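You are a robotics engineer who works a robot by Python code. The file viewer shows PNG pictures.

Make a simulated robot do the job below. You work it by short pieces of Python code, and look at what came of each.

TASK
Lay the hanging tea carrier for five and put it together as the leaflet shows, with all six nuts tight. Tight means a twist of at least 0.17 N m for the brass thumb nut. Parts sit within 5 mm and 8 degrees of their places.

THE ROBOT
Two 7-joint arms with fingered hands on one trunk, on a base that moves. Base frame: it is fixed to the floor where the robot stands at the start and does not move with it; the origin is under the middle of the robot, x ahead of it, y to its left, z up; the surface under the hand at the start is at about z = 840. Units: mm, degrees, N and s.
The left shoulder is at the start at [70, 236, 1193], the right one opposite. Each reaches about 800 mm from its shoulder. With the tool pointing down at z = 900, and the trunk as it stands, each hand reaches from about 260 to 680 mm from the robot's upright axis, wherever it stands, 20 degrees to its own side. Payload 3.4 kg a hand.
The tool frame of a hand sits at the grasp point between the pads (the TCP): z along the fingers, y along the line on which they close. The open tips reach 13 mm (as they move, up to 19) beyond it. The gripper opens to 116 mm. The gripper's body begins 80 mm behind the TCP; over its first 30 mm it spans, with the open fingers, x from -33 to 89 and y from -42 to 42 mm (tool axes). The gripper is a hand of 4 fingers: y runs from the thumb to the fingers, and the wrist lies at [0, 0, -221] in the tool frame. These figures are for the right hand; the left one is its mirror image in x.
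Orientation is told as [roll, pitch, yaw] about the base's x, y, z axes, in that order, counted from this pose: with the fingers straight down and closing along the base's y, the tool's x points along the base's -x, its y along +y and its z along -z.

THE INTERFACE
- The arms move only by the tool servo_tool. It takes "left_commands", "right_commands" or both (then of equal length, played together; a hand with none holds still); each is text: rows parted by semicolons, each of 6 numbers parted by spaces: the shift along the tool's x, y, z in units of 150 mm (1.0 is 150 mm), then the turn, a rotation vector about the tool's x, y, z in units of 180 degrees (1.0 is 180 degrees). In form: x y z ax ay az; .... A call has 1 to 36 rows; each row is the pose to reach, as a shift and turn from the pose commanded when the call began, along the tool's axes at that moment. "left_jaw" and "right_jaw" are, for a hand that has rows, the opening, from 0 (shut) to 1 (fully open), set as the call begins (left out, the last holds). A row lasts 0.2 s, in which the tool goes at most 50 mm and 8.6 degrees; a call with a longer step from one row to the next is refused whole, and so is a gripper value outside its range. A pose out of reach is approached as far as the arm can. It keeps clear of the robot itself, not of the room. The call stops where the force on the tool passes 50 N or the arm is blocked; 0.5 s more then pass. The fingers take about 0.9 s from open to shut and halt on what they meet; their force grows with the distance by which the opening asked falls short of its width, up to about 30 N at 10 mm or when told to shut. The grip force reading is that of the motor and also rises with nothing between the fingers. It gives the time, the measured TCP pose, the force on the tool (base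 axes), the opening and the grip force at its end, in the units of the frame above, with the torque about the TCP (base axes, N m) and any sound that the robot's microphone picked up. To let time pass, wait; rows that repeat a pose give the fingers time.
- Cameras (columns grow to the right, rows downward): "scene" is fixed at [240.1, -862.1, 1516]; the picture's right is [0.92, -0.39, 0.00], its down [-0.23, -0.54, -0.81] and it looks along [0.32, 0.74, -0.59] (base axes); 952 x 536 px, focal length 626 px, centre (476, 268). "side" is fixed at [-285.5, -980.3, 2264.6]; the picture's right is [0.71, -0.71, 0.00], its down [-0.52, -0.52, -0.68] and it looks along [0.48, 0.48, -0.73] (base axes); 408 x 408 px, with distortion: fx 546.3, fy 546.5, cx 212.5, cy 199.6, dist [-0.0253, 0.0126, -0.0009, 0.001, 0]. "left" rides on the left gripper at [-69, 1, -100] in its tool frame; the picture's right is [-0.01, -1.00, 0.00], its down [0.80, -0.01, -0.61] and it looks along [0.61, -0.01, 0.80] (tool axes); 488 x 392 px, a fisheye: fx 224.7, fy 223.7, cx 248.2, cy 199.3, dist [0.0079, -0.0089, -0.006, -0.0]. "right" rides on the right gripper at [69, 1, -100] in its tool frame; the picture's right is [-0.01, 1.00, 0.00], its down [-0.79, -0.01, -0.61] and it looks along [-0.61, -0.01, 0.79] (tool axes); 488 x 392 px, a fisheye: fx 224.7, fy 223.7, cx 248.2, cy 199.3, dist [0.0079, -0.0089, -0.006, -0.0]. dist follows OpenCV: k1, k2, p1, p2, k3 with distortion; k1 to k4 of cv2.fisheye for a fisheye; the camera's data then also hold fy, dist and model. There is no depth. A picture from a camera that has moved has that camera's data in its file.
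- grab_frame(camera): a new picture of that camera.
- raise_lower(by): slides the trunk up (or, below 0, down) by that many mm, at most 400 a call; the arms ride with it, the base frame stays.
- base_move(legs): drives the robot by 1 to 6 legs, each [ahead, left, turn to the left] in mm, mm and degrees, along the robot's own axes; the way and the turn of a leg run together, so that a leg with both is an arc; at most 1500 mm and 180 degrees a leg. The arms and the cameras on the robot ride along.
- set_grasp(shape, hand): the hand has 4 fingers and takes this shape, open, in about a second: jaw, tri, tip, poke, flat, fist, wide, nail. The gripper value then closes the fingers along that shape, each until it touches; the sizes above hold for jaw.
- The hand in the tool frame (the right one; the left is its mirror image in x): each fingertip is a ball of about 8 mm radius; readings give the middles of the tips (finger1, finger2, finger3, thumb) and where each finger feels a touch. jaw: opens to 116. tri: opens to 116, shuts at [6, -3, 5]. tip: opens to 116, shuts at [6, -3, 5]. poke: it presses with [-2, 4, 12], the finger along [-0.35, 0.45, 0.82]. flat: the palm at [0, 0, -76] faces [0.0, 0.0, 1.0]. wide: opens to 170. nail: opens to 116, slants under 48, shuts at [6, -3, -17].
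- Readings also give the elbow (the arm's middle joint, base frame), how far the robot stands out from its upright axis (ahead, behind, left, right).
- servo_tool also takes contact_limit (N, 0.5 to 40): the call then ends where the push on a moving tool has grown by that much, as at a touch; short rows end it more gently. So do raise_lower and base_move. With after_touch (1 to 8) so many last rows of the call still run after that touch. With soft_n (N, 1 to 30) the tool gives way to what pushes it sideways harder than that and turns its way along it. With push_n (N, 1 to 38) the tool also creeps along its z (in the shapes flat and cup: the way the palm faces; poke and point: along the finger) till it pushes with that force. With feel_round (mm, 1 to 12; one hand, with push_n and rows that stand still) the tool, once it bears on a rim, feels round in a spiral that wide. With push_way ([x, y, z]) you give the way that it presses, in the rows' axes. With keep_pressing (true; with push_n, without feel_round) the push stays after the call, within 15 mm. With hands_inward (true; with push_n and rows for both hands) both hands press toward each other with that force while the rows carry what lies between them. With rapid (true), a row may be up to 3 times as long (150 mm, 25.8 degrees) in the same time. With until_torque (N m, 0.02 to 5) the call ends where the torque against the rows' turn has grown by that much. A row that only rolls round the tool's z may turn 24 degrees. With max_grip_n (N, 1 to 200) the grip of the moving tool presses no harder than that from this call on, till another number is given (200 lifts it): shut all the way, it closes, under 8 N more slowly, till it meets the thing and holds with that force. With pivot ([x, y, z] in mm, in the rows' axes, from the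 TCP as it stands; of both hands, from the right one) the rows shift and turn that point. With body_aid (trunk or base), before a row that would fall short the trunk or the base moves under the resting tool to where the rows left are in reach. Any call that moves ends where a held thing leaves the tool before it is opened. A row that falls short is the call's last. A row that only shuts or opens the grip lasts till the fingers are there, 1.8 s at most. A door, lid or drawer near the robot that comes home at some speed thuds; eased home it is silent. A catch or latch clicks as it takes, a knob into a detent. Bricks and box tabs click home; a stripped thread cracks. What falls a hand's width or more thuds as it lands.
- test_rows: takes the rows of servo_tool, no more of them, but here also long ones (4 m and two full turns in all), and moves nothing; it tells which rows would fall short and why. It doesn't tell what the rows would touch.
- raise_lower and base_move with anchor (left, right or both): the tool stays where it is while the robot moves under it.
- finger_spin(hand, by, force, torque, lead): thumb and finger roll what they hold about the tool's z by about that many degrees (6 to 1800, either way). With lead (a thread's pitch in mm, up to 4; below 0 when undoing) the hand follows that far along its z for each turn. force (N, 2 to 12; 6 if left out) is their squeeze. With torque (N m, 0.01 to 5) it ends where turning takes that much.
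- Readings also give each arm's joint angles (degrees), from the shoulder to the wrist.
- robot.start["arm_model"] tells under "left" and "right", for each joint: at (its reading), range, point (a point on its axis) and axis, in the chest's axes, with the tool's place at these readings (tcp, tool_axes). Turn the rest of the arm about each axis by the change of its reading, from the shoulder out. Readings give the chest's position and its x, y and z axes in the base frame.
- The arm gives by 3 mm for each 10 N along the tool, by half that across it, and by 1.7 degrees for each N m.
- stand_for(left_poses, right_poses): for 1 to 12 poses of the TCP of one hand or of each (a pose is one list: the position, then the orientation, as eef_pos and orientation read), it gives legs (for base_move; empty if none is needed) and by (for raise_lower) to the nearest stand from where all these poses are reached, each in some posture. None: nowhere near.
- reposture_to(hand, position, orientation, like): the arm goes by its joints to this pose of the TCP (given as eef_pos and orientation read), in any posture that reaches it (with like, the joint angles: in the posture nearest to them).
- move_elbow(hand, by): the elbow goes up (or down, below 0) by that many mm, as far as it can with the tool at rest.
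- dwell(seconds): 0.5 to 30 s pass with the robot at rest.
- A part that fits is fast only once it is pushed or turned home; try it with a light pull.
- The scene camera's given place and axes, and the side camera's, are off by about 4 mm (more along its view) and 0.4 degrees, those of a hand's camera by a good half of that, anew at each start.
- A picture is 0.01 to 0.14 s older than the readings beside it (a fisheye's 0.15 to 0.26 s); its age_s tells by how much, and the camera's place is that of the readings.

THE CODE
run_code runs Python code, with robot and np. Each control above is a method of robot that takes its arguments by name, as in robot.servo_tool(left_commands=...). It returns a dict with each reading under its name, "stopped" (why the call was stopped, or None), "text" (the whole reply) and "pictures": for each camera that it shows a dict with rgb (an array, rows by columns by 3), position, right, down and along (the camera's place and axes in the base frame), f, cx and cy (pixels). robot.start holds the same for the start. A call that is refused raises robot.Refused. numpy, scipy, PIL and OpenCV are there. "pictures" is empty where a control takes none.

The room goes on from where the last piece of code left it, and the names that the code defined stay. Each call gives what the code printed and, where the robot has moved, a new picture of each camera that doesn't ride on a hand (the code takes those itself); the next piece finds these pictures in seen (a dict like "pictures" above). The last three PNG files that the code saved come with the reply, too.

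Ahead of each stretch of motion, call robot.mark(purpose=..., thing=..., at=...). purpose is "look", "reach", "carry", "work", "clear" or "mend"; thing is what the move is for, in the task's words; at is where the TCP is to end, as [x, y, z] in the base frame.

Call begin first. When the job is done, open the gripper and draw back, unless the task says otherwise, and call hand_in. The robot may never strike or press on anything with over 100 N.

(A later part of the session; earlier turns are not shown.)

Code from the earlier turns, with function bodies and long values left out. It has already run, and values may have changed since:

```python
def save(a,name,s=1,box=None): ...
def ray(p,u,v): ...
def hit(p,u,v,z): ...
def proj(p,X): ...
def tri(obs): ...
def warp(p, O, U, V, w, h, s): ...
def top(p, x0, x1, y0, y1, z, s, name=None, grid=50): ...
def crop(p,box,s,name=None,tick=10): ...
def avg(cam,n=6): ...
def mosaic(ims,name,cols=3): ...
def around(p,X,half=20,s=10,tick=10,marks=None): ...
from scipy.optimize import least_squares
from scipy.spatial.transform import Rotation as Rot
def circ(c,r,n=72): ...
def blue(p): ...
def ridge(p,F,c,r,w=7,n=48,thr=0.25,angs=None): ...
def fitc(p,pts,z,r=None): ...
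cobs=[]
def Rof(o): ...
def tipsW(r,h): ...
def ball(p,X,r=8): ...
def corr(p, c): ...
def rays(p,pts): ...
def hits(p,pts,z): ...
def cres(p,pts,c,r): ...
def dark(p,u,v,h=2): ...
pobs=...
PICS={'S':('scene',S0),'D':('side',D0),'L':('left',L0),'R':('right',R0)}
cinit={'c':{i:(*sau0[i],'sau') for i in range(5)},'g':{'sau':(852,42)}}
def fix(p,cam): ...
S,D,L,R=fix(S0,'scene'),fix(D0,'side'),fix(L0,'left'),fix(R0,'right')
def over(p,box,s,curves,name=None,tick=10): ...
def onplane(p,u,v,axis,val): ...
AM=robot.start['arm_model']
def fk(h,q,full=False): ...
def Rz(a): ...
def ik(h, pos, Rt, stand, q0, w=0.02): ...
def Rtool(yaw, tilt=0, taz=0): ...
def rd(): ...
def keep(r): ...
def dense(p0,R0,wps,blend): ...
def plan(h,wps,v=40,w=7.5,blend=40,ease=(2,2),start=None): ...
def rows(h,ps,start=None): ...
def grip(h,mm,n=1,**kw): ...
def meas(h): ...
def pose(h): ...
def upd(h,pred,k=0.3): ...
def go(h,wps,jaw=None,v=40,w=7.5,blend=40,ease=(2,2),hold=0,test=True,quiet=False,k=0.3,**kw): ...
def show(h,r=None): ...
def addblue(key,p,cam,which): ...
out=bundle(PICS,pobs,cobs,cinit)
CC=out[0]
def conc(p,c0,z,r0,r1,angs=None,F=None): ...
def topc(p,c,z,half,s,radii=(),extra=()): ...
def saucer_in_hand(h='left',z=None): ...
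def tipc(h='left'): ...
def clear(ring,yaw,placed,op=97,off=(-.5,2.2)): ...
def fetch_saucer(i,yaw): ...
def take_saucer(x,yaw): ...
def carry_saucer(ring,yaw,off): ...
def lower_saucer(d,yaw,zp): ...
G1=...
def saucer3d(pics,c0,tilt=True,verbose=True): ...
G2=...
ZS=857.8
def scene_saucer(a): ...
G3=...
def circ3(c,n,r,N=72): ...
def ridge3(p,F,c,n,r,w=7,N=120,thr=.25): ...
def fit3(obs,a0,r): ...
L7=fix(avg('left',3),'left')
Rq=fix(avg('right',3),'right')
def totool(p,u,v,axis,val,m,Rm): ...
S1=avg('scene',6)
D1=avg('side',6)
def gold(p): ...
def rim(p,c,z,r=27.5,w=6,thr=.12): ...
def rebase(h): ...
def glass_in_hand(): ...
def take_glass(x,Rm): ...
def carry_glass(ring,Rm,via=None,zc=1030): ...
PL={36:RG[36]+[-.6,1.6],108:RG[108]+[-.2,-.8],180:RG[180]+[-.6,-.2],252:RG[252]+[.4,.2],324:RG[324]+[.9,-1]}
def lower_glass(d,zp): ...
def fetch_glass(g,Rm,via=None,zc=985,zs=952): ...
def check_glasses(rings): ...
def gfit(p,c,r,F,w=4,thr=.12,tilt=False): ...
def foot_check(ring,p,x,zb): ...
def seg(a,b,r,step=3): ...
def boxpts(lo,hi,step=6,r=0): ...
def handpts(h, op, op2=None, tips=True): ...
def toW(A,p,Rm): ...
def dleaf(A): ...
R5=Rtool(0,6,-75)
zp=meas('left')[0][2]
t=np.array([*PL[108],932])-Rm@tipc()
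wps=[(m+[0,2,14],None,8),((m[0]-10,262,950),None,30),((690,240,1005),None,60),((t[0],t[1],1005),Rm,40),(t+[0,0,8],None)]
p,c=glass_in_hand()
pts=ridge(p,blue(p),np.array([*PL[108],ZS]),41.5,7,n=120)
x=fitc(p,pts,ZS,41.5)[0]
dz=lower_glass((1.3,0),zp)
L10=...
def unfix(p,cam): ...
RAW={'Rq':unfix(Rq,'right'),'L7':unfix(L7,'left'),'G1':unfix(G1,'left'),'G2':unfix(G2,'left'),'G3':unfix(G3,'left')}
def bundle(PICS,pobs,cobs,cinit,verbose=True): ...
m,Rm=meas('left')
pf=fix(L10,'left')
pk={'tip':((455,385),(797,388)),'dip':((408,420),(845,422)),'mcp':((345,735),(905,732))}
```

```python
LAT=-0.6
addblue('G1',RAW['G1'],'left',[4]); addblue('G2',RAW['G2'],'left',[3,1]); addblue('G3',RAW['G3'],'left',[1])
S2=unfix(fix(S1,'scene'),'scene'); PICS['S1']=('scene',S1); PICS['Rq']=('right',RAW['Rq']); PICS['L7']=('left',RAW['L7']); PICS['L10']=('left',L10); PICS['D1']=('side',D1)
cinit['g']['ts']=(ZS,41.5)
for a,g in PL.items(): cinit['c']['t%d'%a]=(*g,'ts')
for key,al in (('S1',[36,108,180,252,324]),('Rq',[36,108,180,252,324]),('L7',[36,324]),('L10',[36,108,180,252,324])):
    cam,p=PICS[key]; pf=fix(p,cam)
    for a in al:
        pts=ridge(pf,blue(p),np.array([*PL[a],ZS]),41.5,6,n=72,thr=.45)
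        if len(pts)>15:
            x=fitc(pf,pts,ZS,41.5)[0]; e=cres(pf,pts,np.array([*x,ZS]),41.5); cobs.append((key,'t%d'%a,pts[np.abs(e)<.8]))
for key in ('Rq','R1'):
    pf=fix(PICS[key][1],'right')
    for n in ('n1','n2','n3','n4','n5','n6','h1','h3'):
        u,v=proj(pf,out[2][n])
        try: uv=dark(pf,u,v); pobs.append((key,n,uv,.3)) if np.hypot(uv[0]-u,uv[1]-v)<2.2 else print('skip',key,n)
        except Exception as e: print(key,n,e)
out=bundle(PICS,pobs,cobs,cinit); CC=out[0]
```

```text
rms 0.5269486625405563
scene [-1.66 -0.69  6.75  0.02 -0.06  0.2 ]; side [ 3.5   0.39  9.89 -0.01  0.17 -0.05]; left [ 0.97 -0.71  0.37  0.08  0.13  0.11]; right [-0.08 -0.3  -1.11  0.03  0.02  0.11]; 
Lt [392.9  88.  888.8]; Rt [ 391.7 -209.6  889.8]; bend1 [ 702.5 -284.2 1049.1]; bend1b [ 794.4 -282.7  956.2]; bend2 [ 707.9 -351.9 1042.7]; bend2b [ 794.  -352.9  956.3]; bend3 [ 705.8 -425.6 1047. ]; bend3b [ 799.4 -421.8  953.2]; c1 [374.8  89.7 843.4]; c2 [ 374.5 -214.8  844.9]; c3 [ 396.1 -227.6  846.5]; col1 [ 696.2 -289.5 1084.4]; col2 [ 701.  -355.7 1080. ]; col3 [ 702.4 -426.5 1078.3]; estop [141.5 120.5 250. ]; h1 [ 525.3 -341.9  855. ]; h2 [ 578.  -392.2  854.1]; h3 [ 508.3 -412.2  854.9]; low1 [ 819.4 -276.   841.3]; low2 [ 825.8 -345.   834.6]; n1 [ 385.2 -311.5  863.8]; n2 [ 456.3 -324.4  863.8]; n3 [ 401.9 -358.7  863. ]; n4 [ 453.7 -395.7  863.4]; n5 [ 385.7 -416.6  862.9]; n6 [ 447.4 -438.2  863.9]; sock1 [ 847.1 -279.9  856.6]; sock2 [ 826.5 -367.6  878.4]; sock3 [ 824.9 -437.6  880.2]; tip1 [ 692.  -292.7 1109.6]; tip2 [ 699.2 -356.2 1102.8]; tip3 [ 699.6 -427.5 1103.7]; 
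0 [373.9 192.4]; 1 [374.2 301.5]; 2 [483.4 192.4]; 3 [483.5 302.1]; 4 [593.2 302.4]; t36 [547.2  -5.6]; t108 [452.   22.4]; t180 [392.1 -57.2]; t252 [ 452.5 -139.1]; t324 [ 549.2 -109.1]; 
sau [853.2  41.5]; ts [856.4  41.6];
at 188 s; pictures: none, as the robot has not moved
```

```python
import time
def bundle(PICS,pobs,cobs,cinit,verbose=True,nfev=60):
    cams=['scene','side','left','right']
    names=sorted({o[1] for o in pobs})
    X0=[tri([(PICS[k][1],*uv) for k,n,uv,s in pobs if n==nm])[0] for nm in names]
    cn=list(cinit['c']); gn=list(cinit['g']); hp=[k for k in PICS if PICS[k][0] in('left','right')]
    x0=np.concatenate([np.zeros(24),np.zeros(6*len(hp)),np.ravel(X0),np.ravel([cinit['c'][c][:2] for c in cn]),np.ravel([cinit['g'][g] for g in gn])])
    sig={'scene':[3,3,6,.3,.3,.3],'side':[3,3,6,.3,.3,.3],'left':[1.6,1.6,3,.2,.2,.2],'right':[1.6,1.6,3,.2,.2,.2]}
    def unpack(x):
        C={c:x[6*i:6*i+6] for i,c in enumerate(cams)}; o=24
        E={k:x[o+6*i:o+6*i+6] for i,k in enumerate(hp)}; o+=6*len(hp)
        X={n:x[o+3*i:o+3*i+3] for i,n in enumerate(names)}; o+=3*len(names)
        Cc={n:x[o+2*i:o+2*i+2] for i,n in enumerate(cn)}; o+=2*len(cn)
        G={n:x[o+2*i:o+2*i+2] for i,n in enumerate(gn)}
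        return C,E,X,Cc,G
    def f(x):
        C,E,X,Cc,G=unpack(x); Q={k:corr(p,C[c]+E.get(k,0)) for k,(c,p) in PICS.items()}
        res=[C[c]/sig[c] for c in cams]+[E[k]/np.array([.9,.9,.9,.15,.15,.15]) for k in hp]
        res.append(np.array([(C['right'][0]+1.9*C['right'][4]+0.1)/.25,(C['left'][0]+1.9*C['left'][4]-LAT)/.25]))
        for k,n,uv,s in pobs: res.append((proj(Q[k],X[n])-uv)/s)
        for k,n,pts in cobs:
            z,r=G[cinit['c'][n][2]]; res.append(cres(Q[k],pts,np.array([*Cc[n],z]),r)/(0.25*np.sqrt(max(len(pts)/6,1))))
        return np.concatenate(res)
    x=x0.copy()
    for it in range(6):
        r=f(x); J=np.stack([(f(x+1e-3*e)-r)/1e-3 for e in np.eye(len(x))],1)
        w=np.ones(len(r)) if it<2 else (1+(r/2)**2)**-.25
        dx=np.linalg.lstsq(J*w[:,None],-r*w,rcond=None)[0]; x+=dx
        if np.abs(dx).max()<.02 and it>2: break
    o=unpack(x)
    if verbose:
        print('rms',np.sqrt(np.mean(f(x)**2)),it)
        for d in o:
            for k,v in d.items(): print(k,v.round(2 if len(v)==6 else 1),end='; ')
            print()
    return o
t0=time.time(); out=bundle(PICS,pobs,cobs,cinit); CC=out[0]; print(time.time()-t0)
```

```text
rms 0.2640002115849069 3
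scene [ 0.57 -1.15  4.5   0.11 -0.29  0.15]; side [ 2.42  0.57 -4.01  0.04  0.14  0.02]; left [-0.85 -0.72  1.88  0.08  0.18  0.3 ]; right [-0.41 -0.4  -4.01  0.02  0.23  0.14]; 
L [ 0.04  0.26 -0.46  0.04 -0.01  0.1 ]; R [ 0.75 -0.32 -0.21  0.02  0.03 -0.  ]; L1 [ 1.06  0.55 -0.4  -0.03  0.09  0.05]; L2 [0.52 0.27 0.98 0.06 0.01 0.02]; L3 [ 0.24  0.11 -0.45 -0.04  0.   -0.02]; L6 [-0.5   0.09  0.45 -0.04 -0.08 -0.04]; R1 [ 0.53  0.37  0.01 -0.07  0.13  0.09]; G1 [-0.61 -0.29  0.53  0.01 -0.03  0.  ]; G2 [-0.31  0.04 -0.41 -0.04 -0.01  0.06]; G3 [-0.16  0.22 -0.03 -0.04 -0.01  0.  ]; Rq [ 0.18 -0.17 -0.1   0.07  0.04 -0.01]; L7 [-0.16 -0.88 -0.52  0.05  0.06 -0.01]; L10 [ 1.01 -0.71  0.59  0.07  0.13 -0.03]; 
Lt [391.   93.3 888.5]; Rt [ 390.8 -205.8  888.3]; bend1 [ 693.4 -293.2 1060.1]; bend1b [ 779.5 -295.8  973.3]; bend2 [ 696.3 -362.7 1056.5]; bend2b [ 777.2 -366.2  975.3]; bend3 [ 692.5 -436.4 1062.2]; bend3b [ 780.3 -434.7  974.2]; c1 [372.8  95.1 842.8]; c2 [ 373.4 -211.7  843.7]; c3 [ 395.2 -224.4  845.3]; col1 [ 688.4 -297.3 1093.7]; col2 [ 691.5 -364.6 1091.1]; col3 [ 690.9 -435.9 1091.1]; estop [137.5 120.2 254.8]; h1 [ 524.9 -340.4  855.8]; h2 [ 577.7 -390.5  855.7]; h3 [ 508.2 -410.9  855.5]; low1 [ 797.6 -294.8  868.4]; low2 [ 801.  -363.8  864.8]; n1 [ 384.4 -310.2  864.2]; n2 [ 455.7 -322.9  864.3]; n3 [ 401.2 -357.4  863.8]; n4 [ 453.4 -394.4  863.9]; n5 [ 385.3 -415.7  863.3]; n6 [ 447.2 -437.1  864.3]; sock1 [ 826.4 -296.6  880.8]; sock2 [ 826.6 -365.7  879.5]; sock3 [ 825.2 -435.9  881.1]; tip1 [ 685.2 -299.4 1117.7]; tip2 [ 690.7 -364.2 1112.6]; tip3 [ 689.7 -435.5 1114.6]; 
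0 [371.7 198.1]; 1 [371.6 308. ]; 2 [481.4 198. ]; 3 [481.4 308. ]; 4 [591.2 307.8]; t36 [545.9  -4.2]; t108 [450.6  23.9]; t180 [391.  -55.3]; t252 [ 451.3 -137.3]; t324 [ 547.9 -107.3]; 
sau [853.7  41.6]; ts [857.9  41.6]; 
10.756100177764893
at 188 s; pictures: none, as the robot has not moved
```

```python
TC=np.array([477.2,-56.2]); PO={a:TC+172.7*np.array([np.cos(np.radians(a)),np.sin(np.radians(a))]) for a in (0,120,240)}
RG={a:TC+85.5*np.array([np.cos(np.radians(a)),np.sin(np.radians(a))]) for a in [36,108,180,252,324]}
RODXY={1:(826.3,-296.6),2:(826.3,-366),3:(826.3,-435.8)}
RP={'sock':(0,37),'low':(-28.3,23.5),'b1':(-47.3,131),'b2':(-133.3,217.5),'col':(-135.7,248.5),'tip':(-136.8,271.5)}  # as leaning on the peg; (outward, up) from socket foot
def rodpts(o,az,z0=843.5):
    f=lambda k:np.array([RP[k][0],0,RP[k][1]])
    A=np.vstack([seg((0,0,6),(0,0,31),12),seg((0,0,23.5),f('low'),3.5),seg(f('low'),f('b1'),3.5),seg(f('b1'),f('b2'),3.5),seg(f('b2'),f('tip')-[0,0,3],3.5),np.c_[circ(f('col'),9,12),np.full(13,2.)]])
    return toW(A,np.array([*o,z0]),Rz(az))
from scipy.spatial import cKDTree
def dpp(A,B):
    d=np.linalg.norm(A[:,None,:3]-B[None,:,:3],axis=-1)-A[:,None,3]-B[None,:,3]; return d.min()
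def dcyl(A,c,r,z0,z1):
    a=np.maximum(np.linalg.norm(A[:,:2]-np.array(c),axis=1)-r,0); b=np.maximum(np.maximum(A[:,2]-z1,z0-A[:,2]),0); return (np.hypot(a,b)-A[:,3]).min()
def dbox(A,lo,hi):
    e=np.maximum(np.maximum(np.array(lo)-A[:,:3],A[:,:3]-np.array(hi)),0); return (np.linalg.norm(e,axis=1)-A[:,3]).min()
def dglass(A): return min(min(dcyl(A,g,28,922,935),dcyl(A,g,24.5,850,922)) for g in RG.values())
print('bins',[tri([(S,*a),(D,*b)])[0].round() for a,b in [((585,436),(291.5,277.5)),((673,406),(316,255)),((710,393),(326.5,244)),((781,367),(347,225))]])
def dbins(A): return dbox(A,(525,-800,838),(800,-495,985))
def Rside(h,az):
    # fingers horizontal toward azimuth az, camera up
    z=np.array([np.cos(np.radians(az)),np.sin(np.radians(az)),0]); x=np.array([0,0,1. if h=='right' else -1.]); return np.array([x,np.cross(z,x),z]).T
def seeds(h):
    s=[[85,40,-90,70,-95,60,-40],[60,30,-60,70,0,50,0],[60,30,-60,70,0,-50,0],[80,50,-90,90,-170,60,90],[80,50,-90,90,0,60,-90],[80,50,-90,90,90,60,0]]
    return [np.array(a)*( [1,1,1,1,1,1,1] if h=='left' else [1,1,-1,1,-1,1,-1]) for a in s]
def bestik(h,p,Rm,stand):
    res=[]
    for s in seeds(h):
        q,e=ik(h,p,Rm,stand,s.astype(float))
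        if e<1: 
            rg=np.array(AM[h]['range']); mg=np.minimum(q-rg[:,0],rg[:,1]-q); mg[3]-=15; res.append((mg.min(),q))
    return max(res,key=lambda a:a[0]) if res else (-1,None)
def topgrasp(h,o,az,beta,z0=843.5):
    Rm=Rside(h,az+beta); c=np.array([*o,z0])+Rz(az)@[RP['col'][0],0,RP['col'][1]-1.5]; return c-Rm@[0,0,3.5],Rm
jobs=[('right',1,120,-25,[2,3],[]),('left',2,240,-25,[3],[120]),('left',3,0,-84,[],[120,240])]
for stand in [(1,-125,-25,1170),(10,-150,-18,1170)]:
    print(stand)
    for h,k,az,beta,left_,placed in jobs:
        for nm,o,a,others in (('pick',RODXY[k],0,[rodpts(RODXY[j],0) for j in left_]),('place',PO[az],az,[rodpts(PO[j],j) for j in placed])):
            p_,Rm=topgrasp(h,o,a,beta); A=toW(handpts(h,22),p_,Rm); mg,q=bestik(h,p_,Rm,stand)
            print(' ',h,k,az,nm,p_.round(),'margin',round(mg),None if q is None else q.round(),'clear',[round(dpp(A,B)) for B in others],round(dleaf(A)),round(dglass(A)))
```

```text
bins [array([ 513., -507.,  981.]), array([ 629., -506.,  977.]), array([ 692., -498.,  964.]), array([ 803., -495.,  960.])]
(1, -125, -25, 1170)
  right 1 120 pick [ 687. -295. 1090.] margin 2 [ 64. -21. -63.  46. 142.  59.  -8.] clear [36, 101] 91 112
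  right 1 120 place [ 459.  -28. 1090.] margin 4 [  51.  -19.  -42.   58.  -73.   72. -162.] clear [] 250 104
  left 2 240 pick [ 687. -365. 1090.] margin 17 [  98.   19. -116.   83.   -1.  -62. -155.] clear [37] 112 140
  left 2 240 place [ 462.  -86. 1090.] margin 4 [ 84.  63. -97.  78.  -3. 105. 168.] clear [-9] 106 104
  left 3 0 pick [ 690. -432. 1090.] margin 4 [ 75.   5. -51.  21. 141. -48.  -2.] clear [] 85 154
  left 3 0 place [ 514.  -53. 1090.] margin 12 [ 35. 107. -59. 117.  26.  51. 145.] clear [-9, 32] 211 106
(10, -150, -18, 1170)
  right 1 120 pick [ 687. -295. 1090.] margin 2 [ 48. -21. -42.  61. -59. -58. 158.] clear [36, 101] 91 112
  right 1 120 place [ 459.  -28. 1090.] margin 12 [  47.  -11.  -44.   71.  -74.   66. -156.] clear [] 250 104
  left 2 240 pick [ 687. -365. 1090.] margin 18 [  98.   13. -116.   81.   -1.  -59. -154.] clear [37] 112 140
  left 2 240 place [ 462.  -86. 1090.] margin 7 [  90.   54. -105.   72.   -0.  108.  165.] clear [-9] 106 104
  left 3 0 pick [ 690. -432. 1090.] margin -1 None clear [] 85 154
  left 3 0 place [ 514.  -53. 1090.] margin 16 [ 10.  16.  32. 113. 102. -94.  40.] clear [-9, 32] 211 106
at 188 s; pictures: none, as the robot has not moved
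```

```python
def stand_now():
    r=rd(); x,y,hd=r['robot x, y, heading']; c=r['chest position']; return (c[0]-2,c[1],hd,c[2])
def follow(h,ps,stand,q0=None,verbose=True):
    q=np.array(rd()[h+'_joint angles'] if q0 is None else q0,float); out=[]
    for p_,R_ in ps:
        q,e=ik(h,p_,R_,stand,q); out.append((q,e))
    if verbose:
        for q,e in out[::max(1,len(out)//6)]+[out[-1]]: print('   ',q.round(),round(e,1))
    return out
def armpts(h,q,stand):
    pts=fk(h,q,True)[2]@Rz(stand[2]).T+[stand[0]+2,stand[1],stand[3]]
    return np.vstack([seg(pts[1],pts[3],55,15),seg(pts[3],pts[5],47,15)])
beta=-30
pg,Rg=topgrasp('left',RODXY[1],0,beta); pre=pg-Rg[:,2]*70
m,R0_=pose('left')
wps=[((500,-40,1070),Rot.from_rotvec(Rot.from_matrix(Rg@R0_.T).as_rotvec()*.35).as_matrix()@R0_,50),(pg-Rg[:,2]*120,Rg,40),(pre,None)]
ps=plan('left',wps); print(len(ps)); print(robot.test_rows(left_commands=rows('left',ps))['text'])
o=follow('left',ps,stand_now())
print(min(dglass(toW(handpts('left',30),*a)) for a in ps))
pp,Rp=topgrasp('left',PO[240],240,beta); print(pg.round(),pp.round())
ps2=plan('left',[(pg,None),(pg+[0,0,60],None,15),((560,-220,1160),Rz(-60)@Rg,60),(pp+[0,0,70],Rp,20),(pp,None)],start=(pre,Rg))
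o2=follow('left',ps2,stand_now(),o[-1][0])
print(robot.test_rows(left_commands=rows('left',ps[3::4]+ps2[1::2]+[ps2[-1]]))['text'])
```

```text
16
every row is in reach
left fingertips at the last pose, as now bent (base frame): [[650.0, -229.0, 1109.0], [649.0, -229.0, 1071.0], [613.0, -293.0, 1071.0], [613.0, -293.0, 1109.0]]
    [ 48.  99. -43. 121. -85.  91.   9.] 0.0
    [ 49.  93. -39. 121. -97.  98.  11.] 0.0
    [  51.   86.  -38.  121. -114.  105.    9.] 0.0
    [  53.   79.  -42.  119. -133.  108.    5.] 0.0
    [  54.   73.  -48.  114. -153.  105.    1.] 0.0
    [  84.   71.  -88.  106. -162.   96.    8.] 0.0
    [ 113.   57. -135.   94. -162.   87.   26.] 0.0
    [ 111.   48. -145.   77. -162.   77.   33.] 0.3
    [ 110.   47. -145.   73. -162.   74.   33.] 0.0
65.28568802191671
[ 688. -295. 1090.] [ 462.  -86. 1090.]
    [ 109.   46. -145.   69. -162.   71.   33.] 0.0
    [ 110.   45. -143.   55. -158.   58.   25.] 0.0
    [ 131.   65. -145.   83. -162.   47.   11.] 34.1
    [  42.    3.   48.   97. -153.   56. -137.] 0.0
    [  39.   10.   52.   98. -131.   77. -143.] 0.0
    [  40.   16.   56.   93. -114.   98. -145.] 0.0
    [  39.   23.   54.   84.  -98.  113. -144.] 0.0
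    [  27.   28.   48.   78.  -82.  113. -152.] 0.0
    [  26.   27.   49.   77.  -83.  113. -154.] 0.0
left hand would fall short: row 8, 9, 10, 11, 12, 13, 14, 15, 16 (row 8: joint 2, 5 at its end (1 is at the shoulder); short by 30.0 mm and 13.0 degrees; another posture of the arm reaches the last pose; with body_aid the robot looks for a place from which the rows are in reach)
left fingertips at the last pose, as now bent (base frame): [[476.0, -120.0, 1109.0], [477.0, -120.0, 1071.0], [439.0, -56.0, 1071.0], [440.0, -56.0, 1109.0]]
at 188 s; pictures: scene, side
```

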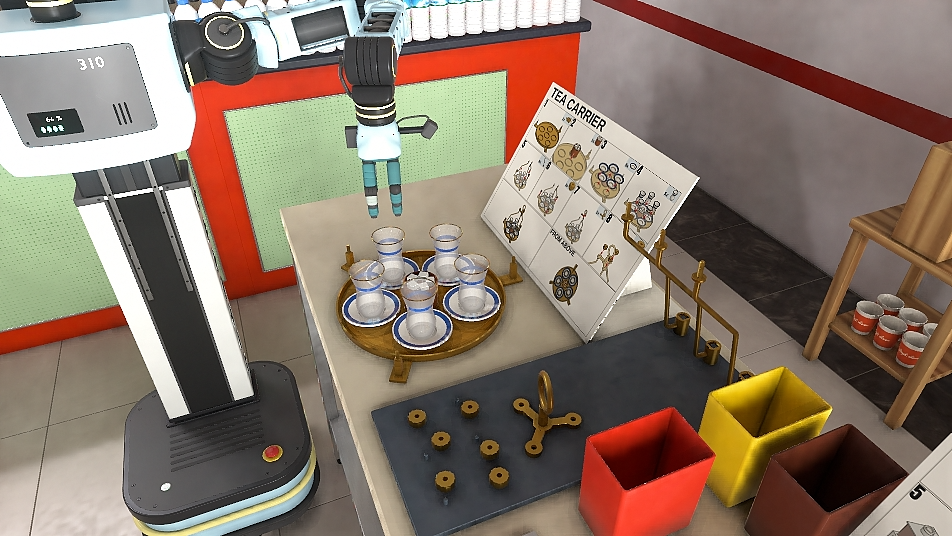

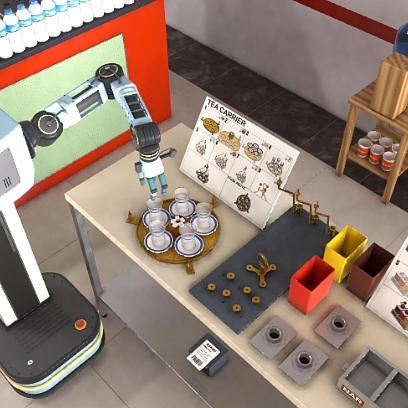

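```python
def swivel(h,q):
    pts=fk(h,q,True)[2]; a=pts[5]-pts[1]; a/=np.linalg.norm(a); e=pts[3]-pts[1]; e-=a*(e@a)
    side=np.cross([0,0,1.],a)*(1 if h=='left' else -1); side/=np.linalg.norm(side); up=np.cross(a,side)*(1 if h=='left' else -1)
    return np.degrees(np.arctan2(e@up,e@side))
def iks(h,pos,Rt,stand,q0,sw):
    Rb=Rz(stand[2]); p=Rb.T@(np.array(pos)-[stand[0]+2,stand[1],stand[3]]); Rr=Rb.T@Rt
    def f(q):
        a,b=fk(h,q); return np.r_[a-p,200*Rot.from_matrix(b@Rr.T).as_rotvec(),swivel(h,q)-sw]
    s=least_squares(f,q0,max_nfev=25,method='lm'); return s.x,np.linalg.norm(s.fun[:6])
def margin(h,q):
    rg=np.array(AM[h]['range']); mg=np.minimum(q-rg[:,0],rg[:,1]-q); mg[3]=min(q[3]-22,144-q[3]); return mg
print('swivel now',swivel('left',rd()['left_joint angles']))
def scan(h,poses,stand,sw,q0):
    q=np.array(q0,float); Q=[]
    for p_,R_ in poses:
        q,e=iks(h,p_,R_,stand,q,sw)
        if e>1: return None
        Q.append(q)
    return np.array(Q)
def carryposes(beta):
    pg,Rg=topgrasp('left',RODXY[1],0,beta); pp,Rp=topgrasp('left',PO[240],240,beta)
    return plan('left',[(pg,None),(pg+[0,0,55],None,5),((560,-220,1160),Rz(-60)@Rg,60),(pp+[0,0,65],Rp,5),(pp,None)],start=(pg-Rg[:,2]*70,Rg),v=60,w=14,ease=(0,0))
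for y0,zc in [(376,1300),(276,1300),(276,1360),(206,1300),(206,1360)]:
  for beta in (-30,):
    cp=carryposes(beta)
    for sw in (0,25,50):
        Q=scan('left',cp,(36,y0,-90,zc),sw,[60,70,-60,90,-150,80,0])
        if Q is None: print(y0,zc,beta,sw,'unreachable'); continue
        print(y0,zc,beta,sw,'min',Q.min(0).round(),'max',Q.max(0).round(),'margin',np.array([margin('left',q) for q in Q]).min().round())
```

```text
swivel now 4.569062274713631
376 1300 -30 0 min [ -35.   40.  -81.   35. -369.   16.   18.] max [  68.   78.   22.   92. -196.   81.  165.] margin -205.0
376 1300 -30 25 min [  42.   39. -241.   35. -346.   31.   28.] max [ 211.   87.  -76.   92. -178.   81.  151.] margin -182.0
376 1300 -30 50 min [  81.   35. -201.   35. -323.   47.   38.] max [ 153.   74. -138.   92. -160.   87.  138.] margin -159.0
276 1300 -30 0 min [ -68.   59.  -62.   78. -375.   15.   16.] max [  47.   77.   53.  110. -198.   82.  165.] margin -211.0
276 1300 -30 25 min [  81.   65. -320.   78. -353.   34.   32.] max [ 284.   83. -116.  110. -183.   81.  148.] margin -189.0
276 1300 -30 50 min [ 103.   53. -250.   78. -332.   53.   48.] max [ 199.   81. -155.  110. -168.   86.  132.] margin -168.0
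276 1360 -30 0 min [ -56.   57.  -63.   67. -378.   20.   22.] max [  41.   72.   38.  103. -204.   86.  159.] margin -214.0
276 1360 -30 25 min [  66.   59. -181.   67. -356.   38.   37.] max [ 143.  108. -107.  103. -188.   84.  144.] margin -192.0
276 1360 -30 50 min [  86.   50. -298.   67. -334.   56.   52.] max [ 241.   93. -144.  103. -172.   88.  129.] margin -170.0
206 1300 -30 0 min [ -74.   45.  -30.   90. -379.   14.   15.] max [   7.   77.   60.  120. -201.   87.  166.] margin -215.0
206 1300 -30 25 min [  17.   78. -152.   90. -359.   34.   34.] max [ 120.  125.  -51.  120. -188.   85.  148.] margin -195.0
206 1300 -30 50 min [ 117.   59. -284.   90. -339.   54.   52.] max [ 228.   74. -169.  120. -174.   89.  130.] margin -175.0
206 1360 -30 0 min [ -66.   46.  -40.   80. -383.   20.   22.] max [  12.   71.   47.  112. -208.   90.  160.] margin -219.0
206 1360 -30 25 min [  59.   72. -155.   80. -362.   39.   38.] max [ 116.  121. -102.  112. -193.   87.  143.] margin -198.0
206 1360 -30 50 min [  95.   61. -324.   80. -342.   57.   55.] max [ 266.   81. -153.  112. -178.   89.  126.] margin -178.0
at 188 s; pictures: none, as the robot has not moved
```

```python
def variants(h,Q):
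    best=(-1e9,None)
    for sb in (0,1):
        for wb in (0,1):
            A=Q.copy()
            if sb: A[:,0]+=180; A[:,1]=180-A[:,1]; A[:,2]+=180
            if wb: A[:,4]+=180; A[:,5]*=-1; A[:,6]+=180
            for j,c in ((0,52),(1,62),(2,0),(4,0),(5,0),(6,0)):
                mid=(A[:,j].max()+A[:,j].min())/2; A[:,j]-=360*np.round((mid-c)/360)
            mg=min(margin(h,q).min() for q in A)
            if mg>best[0]: best=(mg,A)
    return best
dvec=np.array([RP['b2'][0]-RP['b1'][0],0,RP['b2'][1]-RP['b1'][1]]); dvec=dvec/np.linalg.norm(dvec)
def diaggrasp(h,o,az,phi,side,s=34,z0=843.5,camup=True):
    # side=+1: hand comes from +y (rod frame)
    n=np.array([-dvec[2],0,dvec[0]]); n=n if n[2]<0 else -n
    z=np.cos(np.radians(phi))*n+np.sin(np.radians(phi))*np.array([0,-side,0.]); x=dvec*(1 if (h=='right')==camup else -1)
    Rm=Rz(az)@np.array([x,np.cross(z,x),z]).T
    c=np.array([*o,z0])+Rz(az)@(np.array([RP['b2'][0],0,RP['b2'][1]])-dvec*s)
    return c-Rm@[0,0,3.5],Rm
def carryA(phi,k=2):
    pg,Rg=diaggrasp('left',RODXY[k],0,phi,1); pp,Rp=diaggrasp('left',PO[0],0,phi,1)
    return plan('left',[(pg,None),(pg+[0,0,50],None,5),(pg+[-170,0,70],None,40),(pp+[0,0,70],Rp,5),(pp,None)],start=(pg-Rg[:,2]*60,Rg),v=70,w=14,ease=(0,0))
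for nm,cp in (('C-30',carryposes(-30)),('C-10',carryposes(-10)),('A95',carryA(95))):
  for y0 in (300,220,150):
    for zc in (1200,1300):
      row=[]
      for sw in (-70,-45,-20,10,35):
        Q=scan('left',cp,(36,y0,-90,zc),sw,[40,60,-30,90,-100,80,0])
        row.append(None if Q is None else round(variants('left',Q)[0]))
      print(nm,y0,zc,row)
```

```text
C-30 300 1200 [10, 9, -6, -15, 2]
C-30 300 1300 [3, -7, -1, -10, -25]
C-30 220 1200 [4, 14, -4, -13, 1]
C-30 220 1300 [-2, -2, 12, -4, -11]
C-30 150 1200 [-4, 9, -3, -11, -5]
C-30 150 1300 [-11, 0, 7, -22, -8]
C-10 300 1200 [8, 1, -9, -32, -14]
C-10 300 1300 [-11, -15, 10, -14, -34]
C-10 220 1200 [7, 7, -5, -15, 3]
C-10 220 1300 [2, -6, 7, -23, -23]
C-10 150 1200 [0, 0, -4, -18, -8]
C-10 150 1300 [1, -2, 3, -10, -12]
A95 300 1200 [None, None, None, None, None]
A95 300 1300 [None, None, None, None, None]
A95 220 1200 [9, 9, -143, -27, -28]
A95 220 1300 [None, None, None, None, None]
A95 150 1200 [9, 9, 0, -27, -20]
A95 150 1300 [6, 8, 6, -16, -10]
at 188 s; pictures: none, as the robot has not moved
```

```python
def report(nm,cp,stand,sw,h='left',q0=[40,60,-30,90,-100,80,0]):
    Q=scan(h,cp,stand,sw,q0)
    if Q is None: print(nm,stand,sw,'unreachable'); return
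    mg,A=variants(h,Q); cl=min(dglass(armpts(h,q,stand)) for q in A); lo=min((armpts(h,q,stand)[:,2]-55).min() for q in A)
    print(nm,stand,sw,'mg',round(mg),'first',A[0].round(),'last',A[-1].round(),'q5',A[:,4].min().round(),A[:,4].max().round(),'q7',A[:,6].min().round(),A[:,6].max().round(),'glass',round(cl),'low',round(lo))
    return A
cpC=carryposes(-30)
for y0,zc in ((250,1230),(200,1230),(200,1270)):
    for sw in (-65,-50,-35):
        report('C',cpC,(36,y0,-90,zc),sw)
for y0,zc in ((200,1230),(150,1230)):
    for sw in (-65,-50,-35):
        report('A',carryA(92),(36,y0,-90,zc),sw)
```

```text
C (36, 250, -90, 1230) -65 mg 8 first [ 12.  29.  14.  93. -46. -52. 152.] last [ -10.   29.   57.   95.  123. -107.   23.] q5 -46.0 127.0 q7 23.0 152.0 glass 38 low 937
C (36, 250, -90, 1230) -50 mg 11 first [ 10.  40.   6.  93. -40. -59. 161.] last [-21.  35.  54.  95. 132. -99.  16.] q5 -40.0 136.0 q7 16.0 161.0 glass 60 low 969
C (36, 250, -90, 1230) -35 mg 2 first [  9.  51.  -4.  93. -34. -65. 170.] last [-33.  42.  51.  95. 142. -92.   9.] q5 -34.0 146.0 q7 9.0 170.0 glass 91 low 1008
C (36, 200, -90, 1230) -65 mg 2 first [  2.  26.  22. 105. -42. -51. 148.] last [ -15.   24.   65.   99.  126. -113.   25.] q5 -42.0 131.0 q7 25.0 148.0 glass 22 low 931
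C (36, 200, -90, 1230) -50 mg 11 first [ -3.  38.  16. 105. -39. -59. 158.] last [ -27.   30.   61.   99.  134. -104.   18.] q5 -39.0 139.0 q7 18.0 158.0 glass 49 low 963
C (36, 200, -90, 1230) -35 unreachable
C (36, 200, -90, 1270) -65 mg 0 first [ -0.  24.  21. 101. -49. -48. 155.] last [ -15.   22.   63.   95.  121. -115.   18.] q5 -49.0 127.0 q7 18.0 155.0 glass 57 low 964
C (36, 200, -90, 1270) -50 mg 7 first [ -4.  36.  14. 101. -45. -56. 165.] last [ -26.   27.   58.   95.  130. -106.   12.] q5 -45.0 135.0 q7 12.0 165.0 glass 77 low 996
C (36, 200, -90, 1270) -35 mg -2 first [ -7.  48.   7. 101. -39. -63. 174.] last [-37.  34.  54.  95. 139. -99.   4.] q5 -39.0 144.0 q7 4.0 174.0 glass 107 low 1031
A (36, 200, -90, 1230) -65 mg 10 first [ 17.  44.  33.  50. 114. -47. -43.] last [-22. -13.  82. 122. 108. -75. -29.] q5 76.0 114.0 q7 -43.0 2.0 glass 34 low 920
A (36, 200, -90, 1230) -50 mg 13 first [ 13.  50.  23.  50. 131. -42. -48.] last [-35. -10.  74. 122. 118. -64. -34.] q5 82.0 131.0 q7 -48.0 7.0 glass 63 low 946
A (36, 200, -90, 1230) -35 mg 13 first [  9.  57.  12.  50. 150. -38. -55.] last [-48.  -5.  66. 122. 130. -53. -42.] q5 88.0 150.0 q7 -55.0 10.0 glass 91 low 976
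A (36, 150, -90, 1230) -65 mg 9 first [  5.  41.  44.  62. 110. -50. -38.] last [-19. -14.  93. 120. 111. -85. -29.] q5 80.0 113.0 q7 -38.0 -1.0 glass 19 low 919
A (36, 150, -90, 1230) -50 mg 9 first [ -2.  47.  37.  62. 126. -43. -43.] last [-33. -14.  83. 120. 120. -74. -34.] q5 87.0 126.0 q7 -43.0 2.0 glass 54 low 945
A (36, 150, -90, 1230) -35 mg 12 first [ -9.  54.  29.  62. 146. -38. -51.] last [-47. -11.  74. 120. 132. -64. -42.] q5 98.0 146.0 q7 -51.0 0.0 glass 83 low 976
at 188 s; pictures: none, as the robot has not moved
```

```python
def Rside(h,az,up=False):
    z=np.array([np.cos(np.radians(az)),np.sin(np.radians(az)),0]); x=np.array([0,0,1. if (h=='right')==up else -1.]); return np.array([x,np.cross(z,x),z]).T
def fkw(h,q,stand):
    a,b=fk(h,q); Rb=Rz(stand[2]); return Rb@a+[stand[0]+2,stand[1],stand[3]],Rb@b
SPI=np.vstack([seg((537,-380.6,850),(537,-380.6,905),8),seg((537,-380.6,905),(537,-380.6,910),30),np.c_[circ((537,-380.6,850),42,24),np.full(25,11.)]])
def envd(A,rods=(),posts=()):
    d={'leaf':dleaf(A),'glass':dglass(A),'bins':dbins(A),'table':(A[:,2]-A[:,3]).min()-844,'spider':dpp(A,SPI)}
    for k in rods: d['rod%d'%k]=dpp(A,rodpts(RODXY[k],0))
    for a in posts: d['post%d'%a]=dpp(A,rodpts(PO[a],a))
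    return d
def worst(ds): return {k:round(min(d[k] for d in ds)) for k in ds[0]}
def held(p_,R_,pg,Rg,A): return toW(np.c_[(A[:,:3]-pg)@Rg,A[:,3]],p_,R_)
beta=-30
pg,Rg=topgrasp('left',RODXY[1],0,beta); pp,Rp=topgrasp('left',PO[240],240,beta)
def carryC(pg,Rg,pp,Rp): return [(pg+[0,0,55],None,12),(pg+[-110,0,62],None,50),((520,-190,1155),Rz(-55)@Rg,50),(pp+[0,0,62],Rp,10)]
cp=plan('left',[(pg,None,0)]+carryC(pg,Rg,pp,Rp)+[(pp,None)],start=(pg-Rg[:,2]*70,Rg),v=40,w=8,ease=(0,0))
A0=rodpts(RODXY[1],0)
print('rod',worst([envd(held(*a,pg,Rg,A0),[2,3]) for a in cp[4:]])); print('hand',worst([envd(toW(handpts('left',20),*a),[2,3]) for a in cp]))
for y0 in (376,300,220):
    for sw in (-10,0,10): report('C',cp[::2],(36,y0,-90,1150),sw,q0=[60,70,-60,90,0,-60,0])
for y0 in (220,180):
    for sw in (0,15): report('A',carryA(92),(36,y0,-90,1150),sw,q0=[60,70,-60,90,0,60,135])
```

```text
rod {'leaf': 22, 'glass': 20, 'bins': 174, 'table': -6, 'spider': 42, 'rod2': 61, 'rod3': 127}
hand {'leaf': 94, 'glass': 62, 'bins': 187, 'table': 152, 'spider': 135, 'rod2': 37, 'rod3': 105}
C (36, 376, -90, 1150) -10 mg -2 first [ 71.  55. -69.  64. -12. -68.   1.] last [ 145.  101. -139.   82.  -11.   75.    4.] q5 -33.0 36.0 q7 -42.0 28.0 glass 109 low 1036
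C (36, 376, -90, 1150) 0 mg 30 first [ 80.  56. -86.  64.  -6. -69.   6.] last [ 106.   97. -108.   82.   -1.   75.   -2.] q5 -6.0 3.0 q7 -2.0 6.0 glass 109 low 1036
C (36, 376, -90, 1150) 10 mg 8 first [  90.   56. -102.   64.    1.  -69.   12.] last [ 48.  98. -58.  82.   9.  75.  -8.] q5 -33.0 32.0 q7 -26.0 40.0 glass 109 low 1036
C (36, 300, -90, 1150) -10 mg 8 first [ 51.  70. -52.  90. -12. -76.  -1.] last [ 114.  113. -108.   95.  -10.   77.    5.] q5 -28.0 55.0 q7 -60.0 24.0 glass 109 low 1036
C (36, 300, -90, 1150) 0 mg 15 first [ 72.  73. -79.  90.  -6. -77.   6.] last [ 95. 112. -96.  95.  -1.  77.  -2.] q5 -6.0 5.0 q7 -4.0 6.0 glass 109 low 1036
C (36, 300, -90, 1150) 10 mg 9 first [  97.   72. -109.   90.   -1.  -77.   13.] last [ 74. 112. -83.  95.   7.  77.  -9.] q5 -52.0 27.0 q7 -22.0 58.0 glass 109 low 1036
C (36, 220, -90, 1150) -10 mg -12 first [ -3.  77.   1. 110. -13. -79.  -2.] last [-74.  52.  80. 104. -10.  83.   6.] q5 -69.0 16.0 q7 -22.0 65.0 glass 106 low 1031
C (36, 220, -90, 1150) 0 mg 3 first [  0.  85.  -8. 110.  -8. -80.   6.] last [ 93. 127. -95. 104.  -2.  83.  -2.] q5 -8.0 2.0 q7 -2.0 6.0 glass 109 low 1036
C (36, 220, -90, 1150) 10 mg 3 first [-23.  94.  10. 110.  -3. -81.  14.] last [ 79. 126. -89. 104.   6.  83. -10.] q5 -13.0 67.0 q7 -62.0 20.0 glass 109 low 1036
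A (36, 220, -90, 1150) 0 mg -21 first [ 20.  80. -26.  56.  16.  30. 112.] last [-82.  13.  65. 132.   1.  32. 110.] q5 1.0 132.0 q7 -3.0 122.0 glass 100 low 976
A (36, 220, -90, 1150) 15 mg -18 first [ 64.  84. -82.  56.  39.  33. 100.] last [  84.  161. -116.  132.   28.   35.   87.] q5 28.0 114.0 q7 24.0 100.0 glass 114 low 976
A (36, 180, -90, 1150) 0 mg -21 first [-29.  79.  23.  66.  16.  29. 111.] last [-82.   5.  66. 131.  -5.  40. 115.] q5 -5.0 117.0 q7 12.0 125.0 glass 101 low 976
A (36, 180, -90, 1150) 15 mg -26 first [ 110.   94. -129.   66.   40.   33.   98.] last [  85.  169. -117.  131.   18.   42.   95.] q5 18.0 107.0 q7 31.0 104.0 glass 117 low 976
at 188 s; pictures: none, as the robot has not moved
```

```python
def jpath(h,q1,stand,n=None,q0=None,mid=None):
    q0=np.array(rd()[h+'_joint angles'] if q0 is None else q0,float); ts=np.linspace(0,1,25)[1:]
    p0,R0_=pose(h); a0,b0=fkw(h,q0,stand); dp=p0-a0; dR=Rot.from_matrix(R0_@b0.T).as_rotvec(); out=[]
    for t in ts:
        q=q0+(q1-q0)*t+(0 if mid is None else 4*t*(1-t)*np.array(mid)); a,b=fkw(h,q,stand)
        out.append((a+dp*(1-t),Rot.from_rotvec(dR*(1-t)).as_matrix()@b,0))
    return out
stn=stand_now(); print(stn)
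pre=pg-Rg[:,2]*70
q1,e=iks('left',pre,Rg,stn,np.array([80,56,-86,64,-6,-69,6.]),0); print(q1.round(),e)
wps=jpath('left',q1,stn,mid=[0,0,0,0,25,20,0]); ps=plan('left',wps,v=45,w=8.3)
print(len(ps),[a[0].round().tolist() for a in ps[::3]])
print(worst([envd(toW(handpts('left',40),*a),[1,2,3]) for a in ps]))
zl=stn[3]-1090
def carryC(pg,Rg,pp,Rp): return [(pg+[0,0,60],None,12),(pg+[-110,0,zl-10],None,50),((520,-190,1090+zl),Rz(-55)@Rg,50),(pp+[0,0,70],Rp,10)]
cp=plan('left',[(pg,None,0)]+carryC(pg,Rg,pp,Rp)+[(pp,None)],start=(pre,Rg),v=60,w=10,ease=(0,0))
print(robot.test_rows(left_commands=rows('left',ps))['text'])
allp=ps[1::2]+[ps[-1]]+cp; print(len(allp))
print(robot.test_rows(left_commands=rows('left',allp))['text'])
```

```text
(33.7, 376.8, -90.0, 1193.2)
[ 72.  58. -83.  73.  -9. -76.  10.] 3.622909666953538e-13
28 [[441.0, 22.0, 1009.0], [374.0, -4.0, 1014.0], [317.0, -52.0, 1045.0], [295.0, -122.0, 1087.0], [315.0, -204.0, 1116.0], [372.0, -277.0, 1119.0], [450.0, -322.0, 1102.0], [531.0, -327.0, 1083.0], [597.0, -296.0, 1081.0], [627.0, -260.0, 1090.0]]
{'leaf': 137, 'glass': 54, 'bins': 168, 'table': 145, 'spider': 121, 'rod1': 48, 'rod2': 90, 'rod3': 141}
every row is in reach
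left fingertips at the last pose, as now bent (base frame): [[613.0, -293.0, 1071.0], [613.0, -293.0, 1109.0], [650.0, -229.0, 1109.0], [649.0, -229.0, 1071.0]]
32
every row is in reach
left fingertips at the last pose, as now bent (base frame): [[439.0, -56.0, 1071.0], [440.0, -56.0, 1109.0], [476.0, -120.0, 1109.0], [477.0, -120.0, 1071.0]]
at 188 s; pictures: scene, side
```

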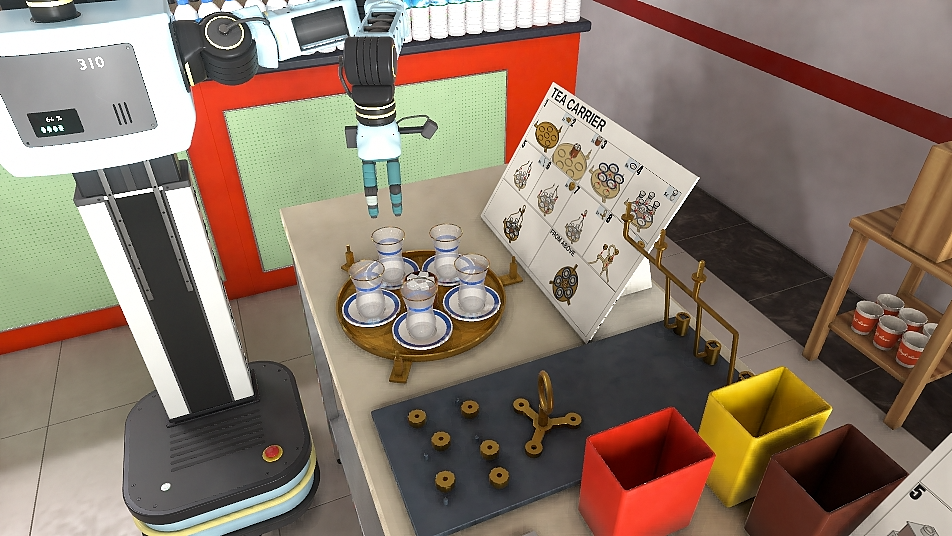

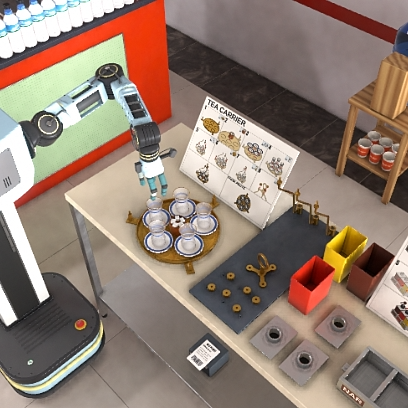

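```python
wps=jpath('left',q1,stn,mid=[0,0,0,0,10,0,0]); ps=plan('left',wps,v=45,w=8.3)
print(len(ps),[a[0].round().tolist() for a in ps[::3]]); w_=worst([envd(toW(handpts('left',45),*a),[1,2,3]) for a in ps]); print(w_)
tt=robot.test_rows(left_commands=rows('left',ps[1::2]+[ps[-1]]+cp))['text']; print(tt)
if min(w_.values())>30 and 'every row' in tt:
    robot.mark(purpose='reach',thing='hanger rod',at=pg.round().tolist())
    go('left',wps,jaw=30,v=45,w=8.3)
    print(rd()['left_elbow'],swivel('left',rd()['left_joint angles']))
    LA=avg('left',3); SA_=avg('scene',4)
    def rodlines(o,az,z0=843.5):
        f=lambda k:np.array([RP[k][0],0,RP[k][1]]); T=lambda X:np.array(X)@Rz(az).T+[*o,z0]
        return [T([[0,0,23.5],f('low'),f('b1'),f('b2'),f('tip')]),T(circ(f('col'),11)),T(circ((0,0,37),12)),T(circ((0,0,0),12))]
    cur=sum([rodlines(RODXY[k],0) for k in (1,2,3)],[])
    over(fix(LA,'left'),(0,0,488,392),2.5,cur,'a.png',20)
    over(fix(SA_,'scene'),(540,170,770,400),5,cur,'b.png',20)
```

```text
26 [[442.0, 18.0, 1009.0], [386.0, -38.0, 1014.0], [344.0, -107.0, 1045.0], [337.0, -179.0, 1088.0], [370.0, -246.0, 1123.0], [434.0, -297.0, 1137.0], [511.0, -318.0, 1127.0], [581.0, -305.0, 1105.0], [623.0, -266.0, 1092.0]]
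{'leaf': 136, 'glass': 52, 'bins': 188, 'table': 143, 'spider': 144, 'rod1': 50, 'rod2': 90, 'rod3': 141}
every row is in reach
left fingertips at the last pose, as now bent (base frame): [[439.0, -56.0, 1071.0], [440.0, -56.0, 1109.0], [476.0, -120.0, 1109.0], [477.0, -120.0, 1071.0]]
t 193.6  | pos [627.9, -259.8, 1086.8] ori [-34.0, 89.6, 115.9] F [1.0, -0.1, -0.3] T [-0.02, -0.03, -0.01] w 29.5 grip 0.1 q [ 71.  59. -81.  75. -10. -76.  10.]
[487.0, 149.7, 1146.0] -0.5506374793650518
at 194 s; pictures: scene, side, a.png, b.png
```

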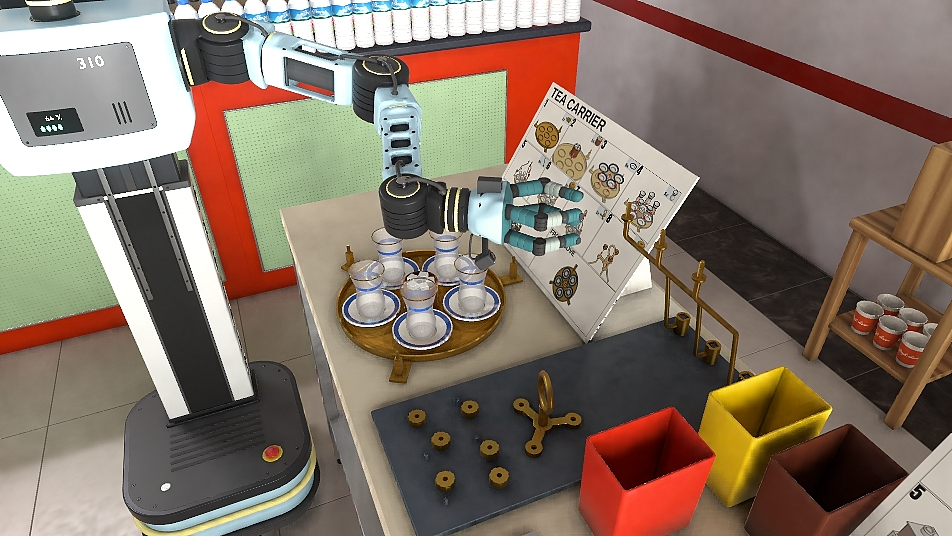

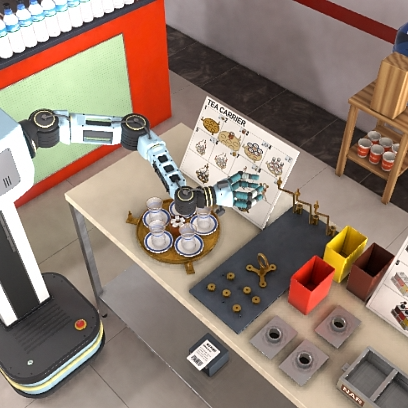

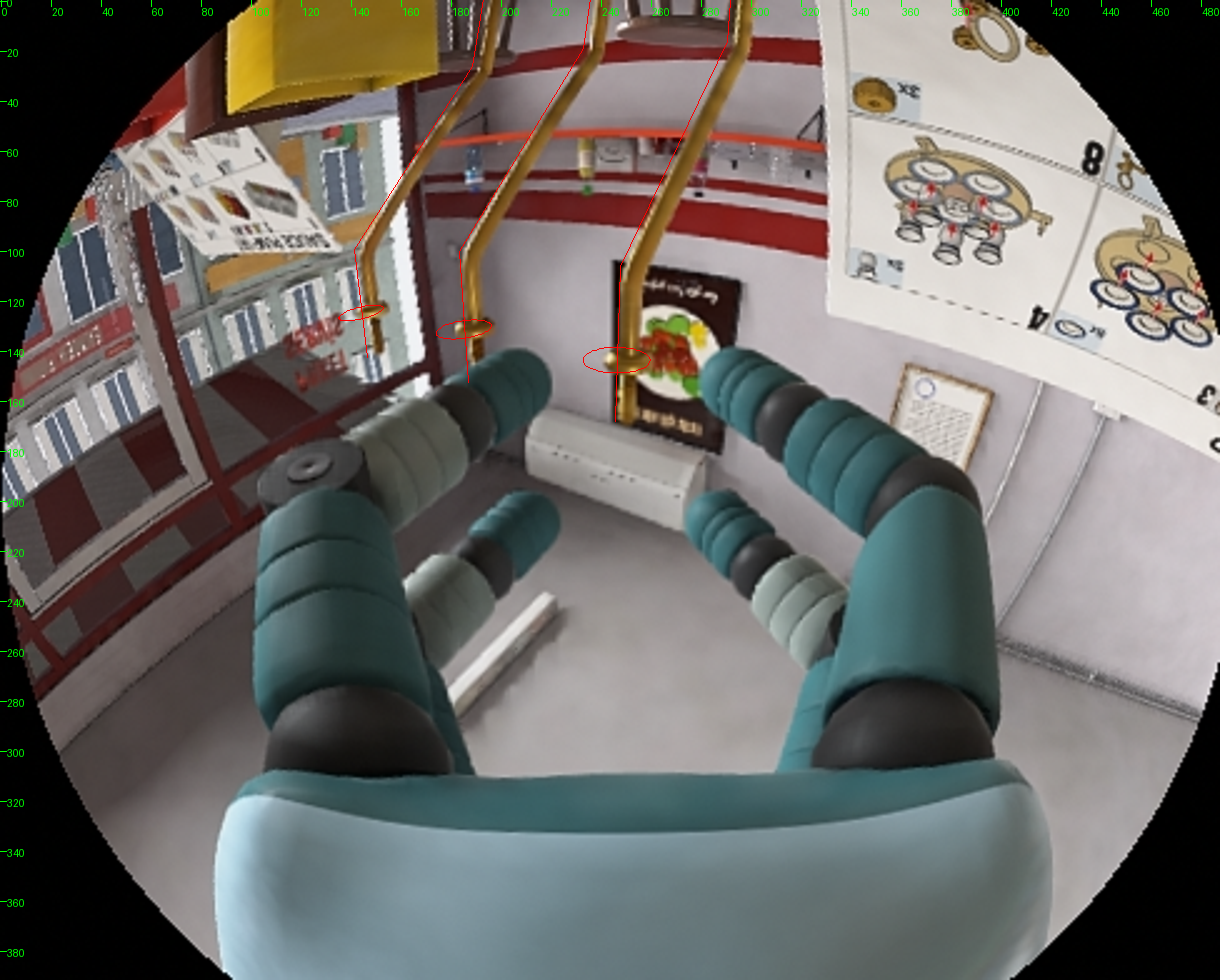

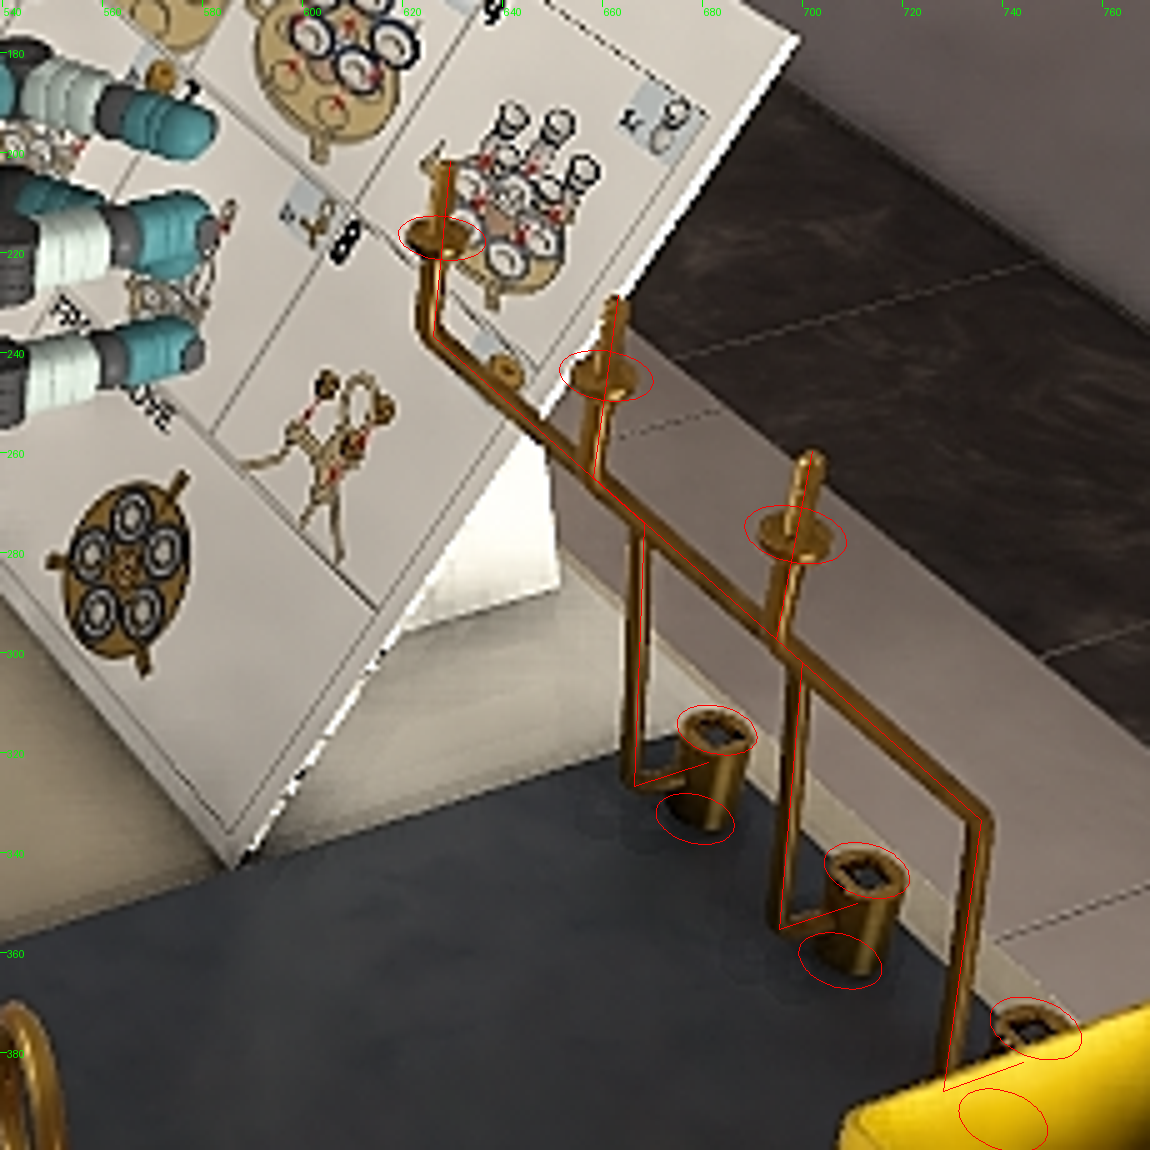

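```python
LAf=fix(LA,'left'); SAf=fix(SA_,'scene')
crop(LAf,(130,0,310,180),7,'a.png',10)
tl=tipsW(rd(),'left')
mosaic([over(SAf,(555,180,645,255),10,[ball(SAf,t) for t in tl]),crop(SAf,(655,295,725,370),10)],'b.png',2)
```

```text
at 194 s; pictures: a.png, b.png
```

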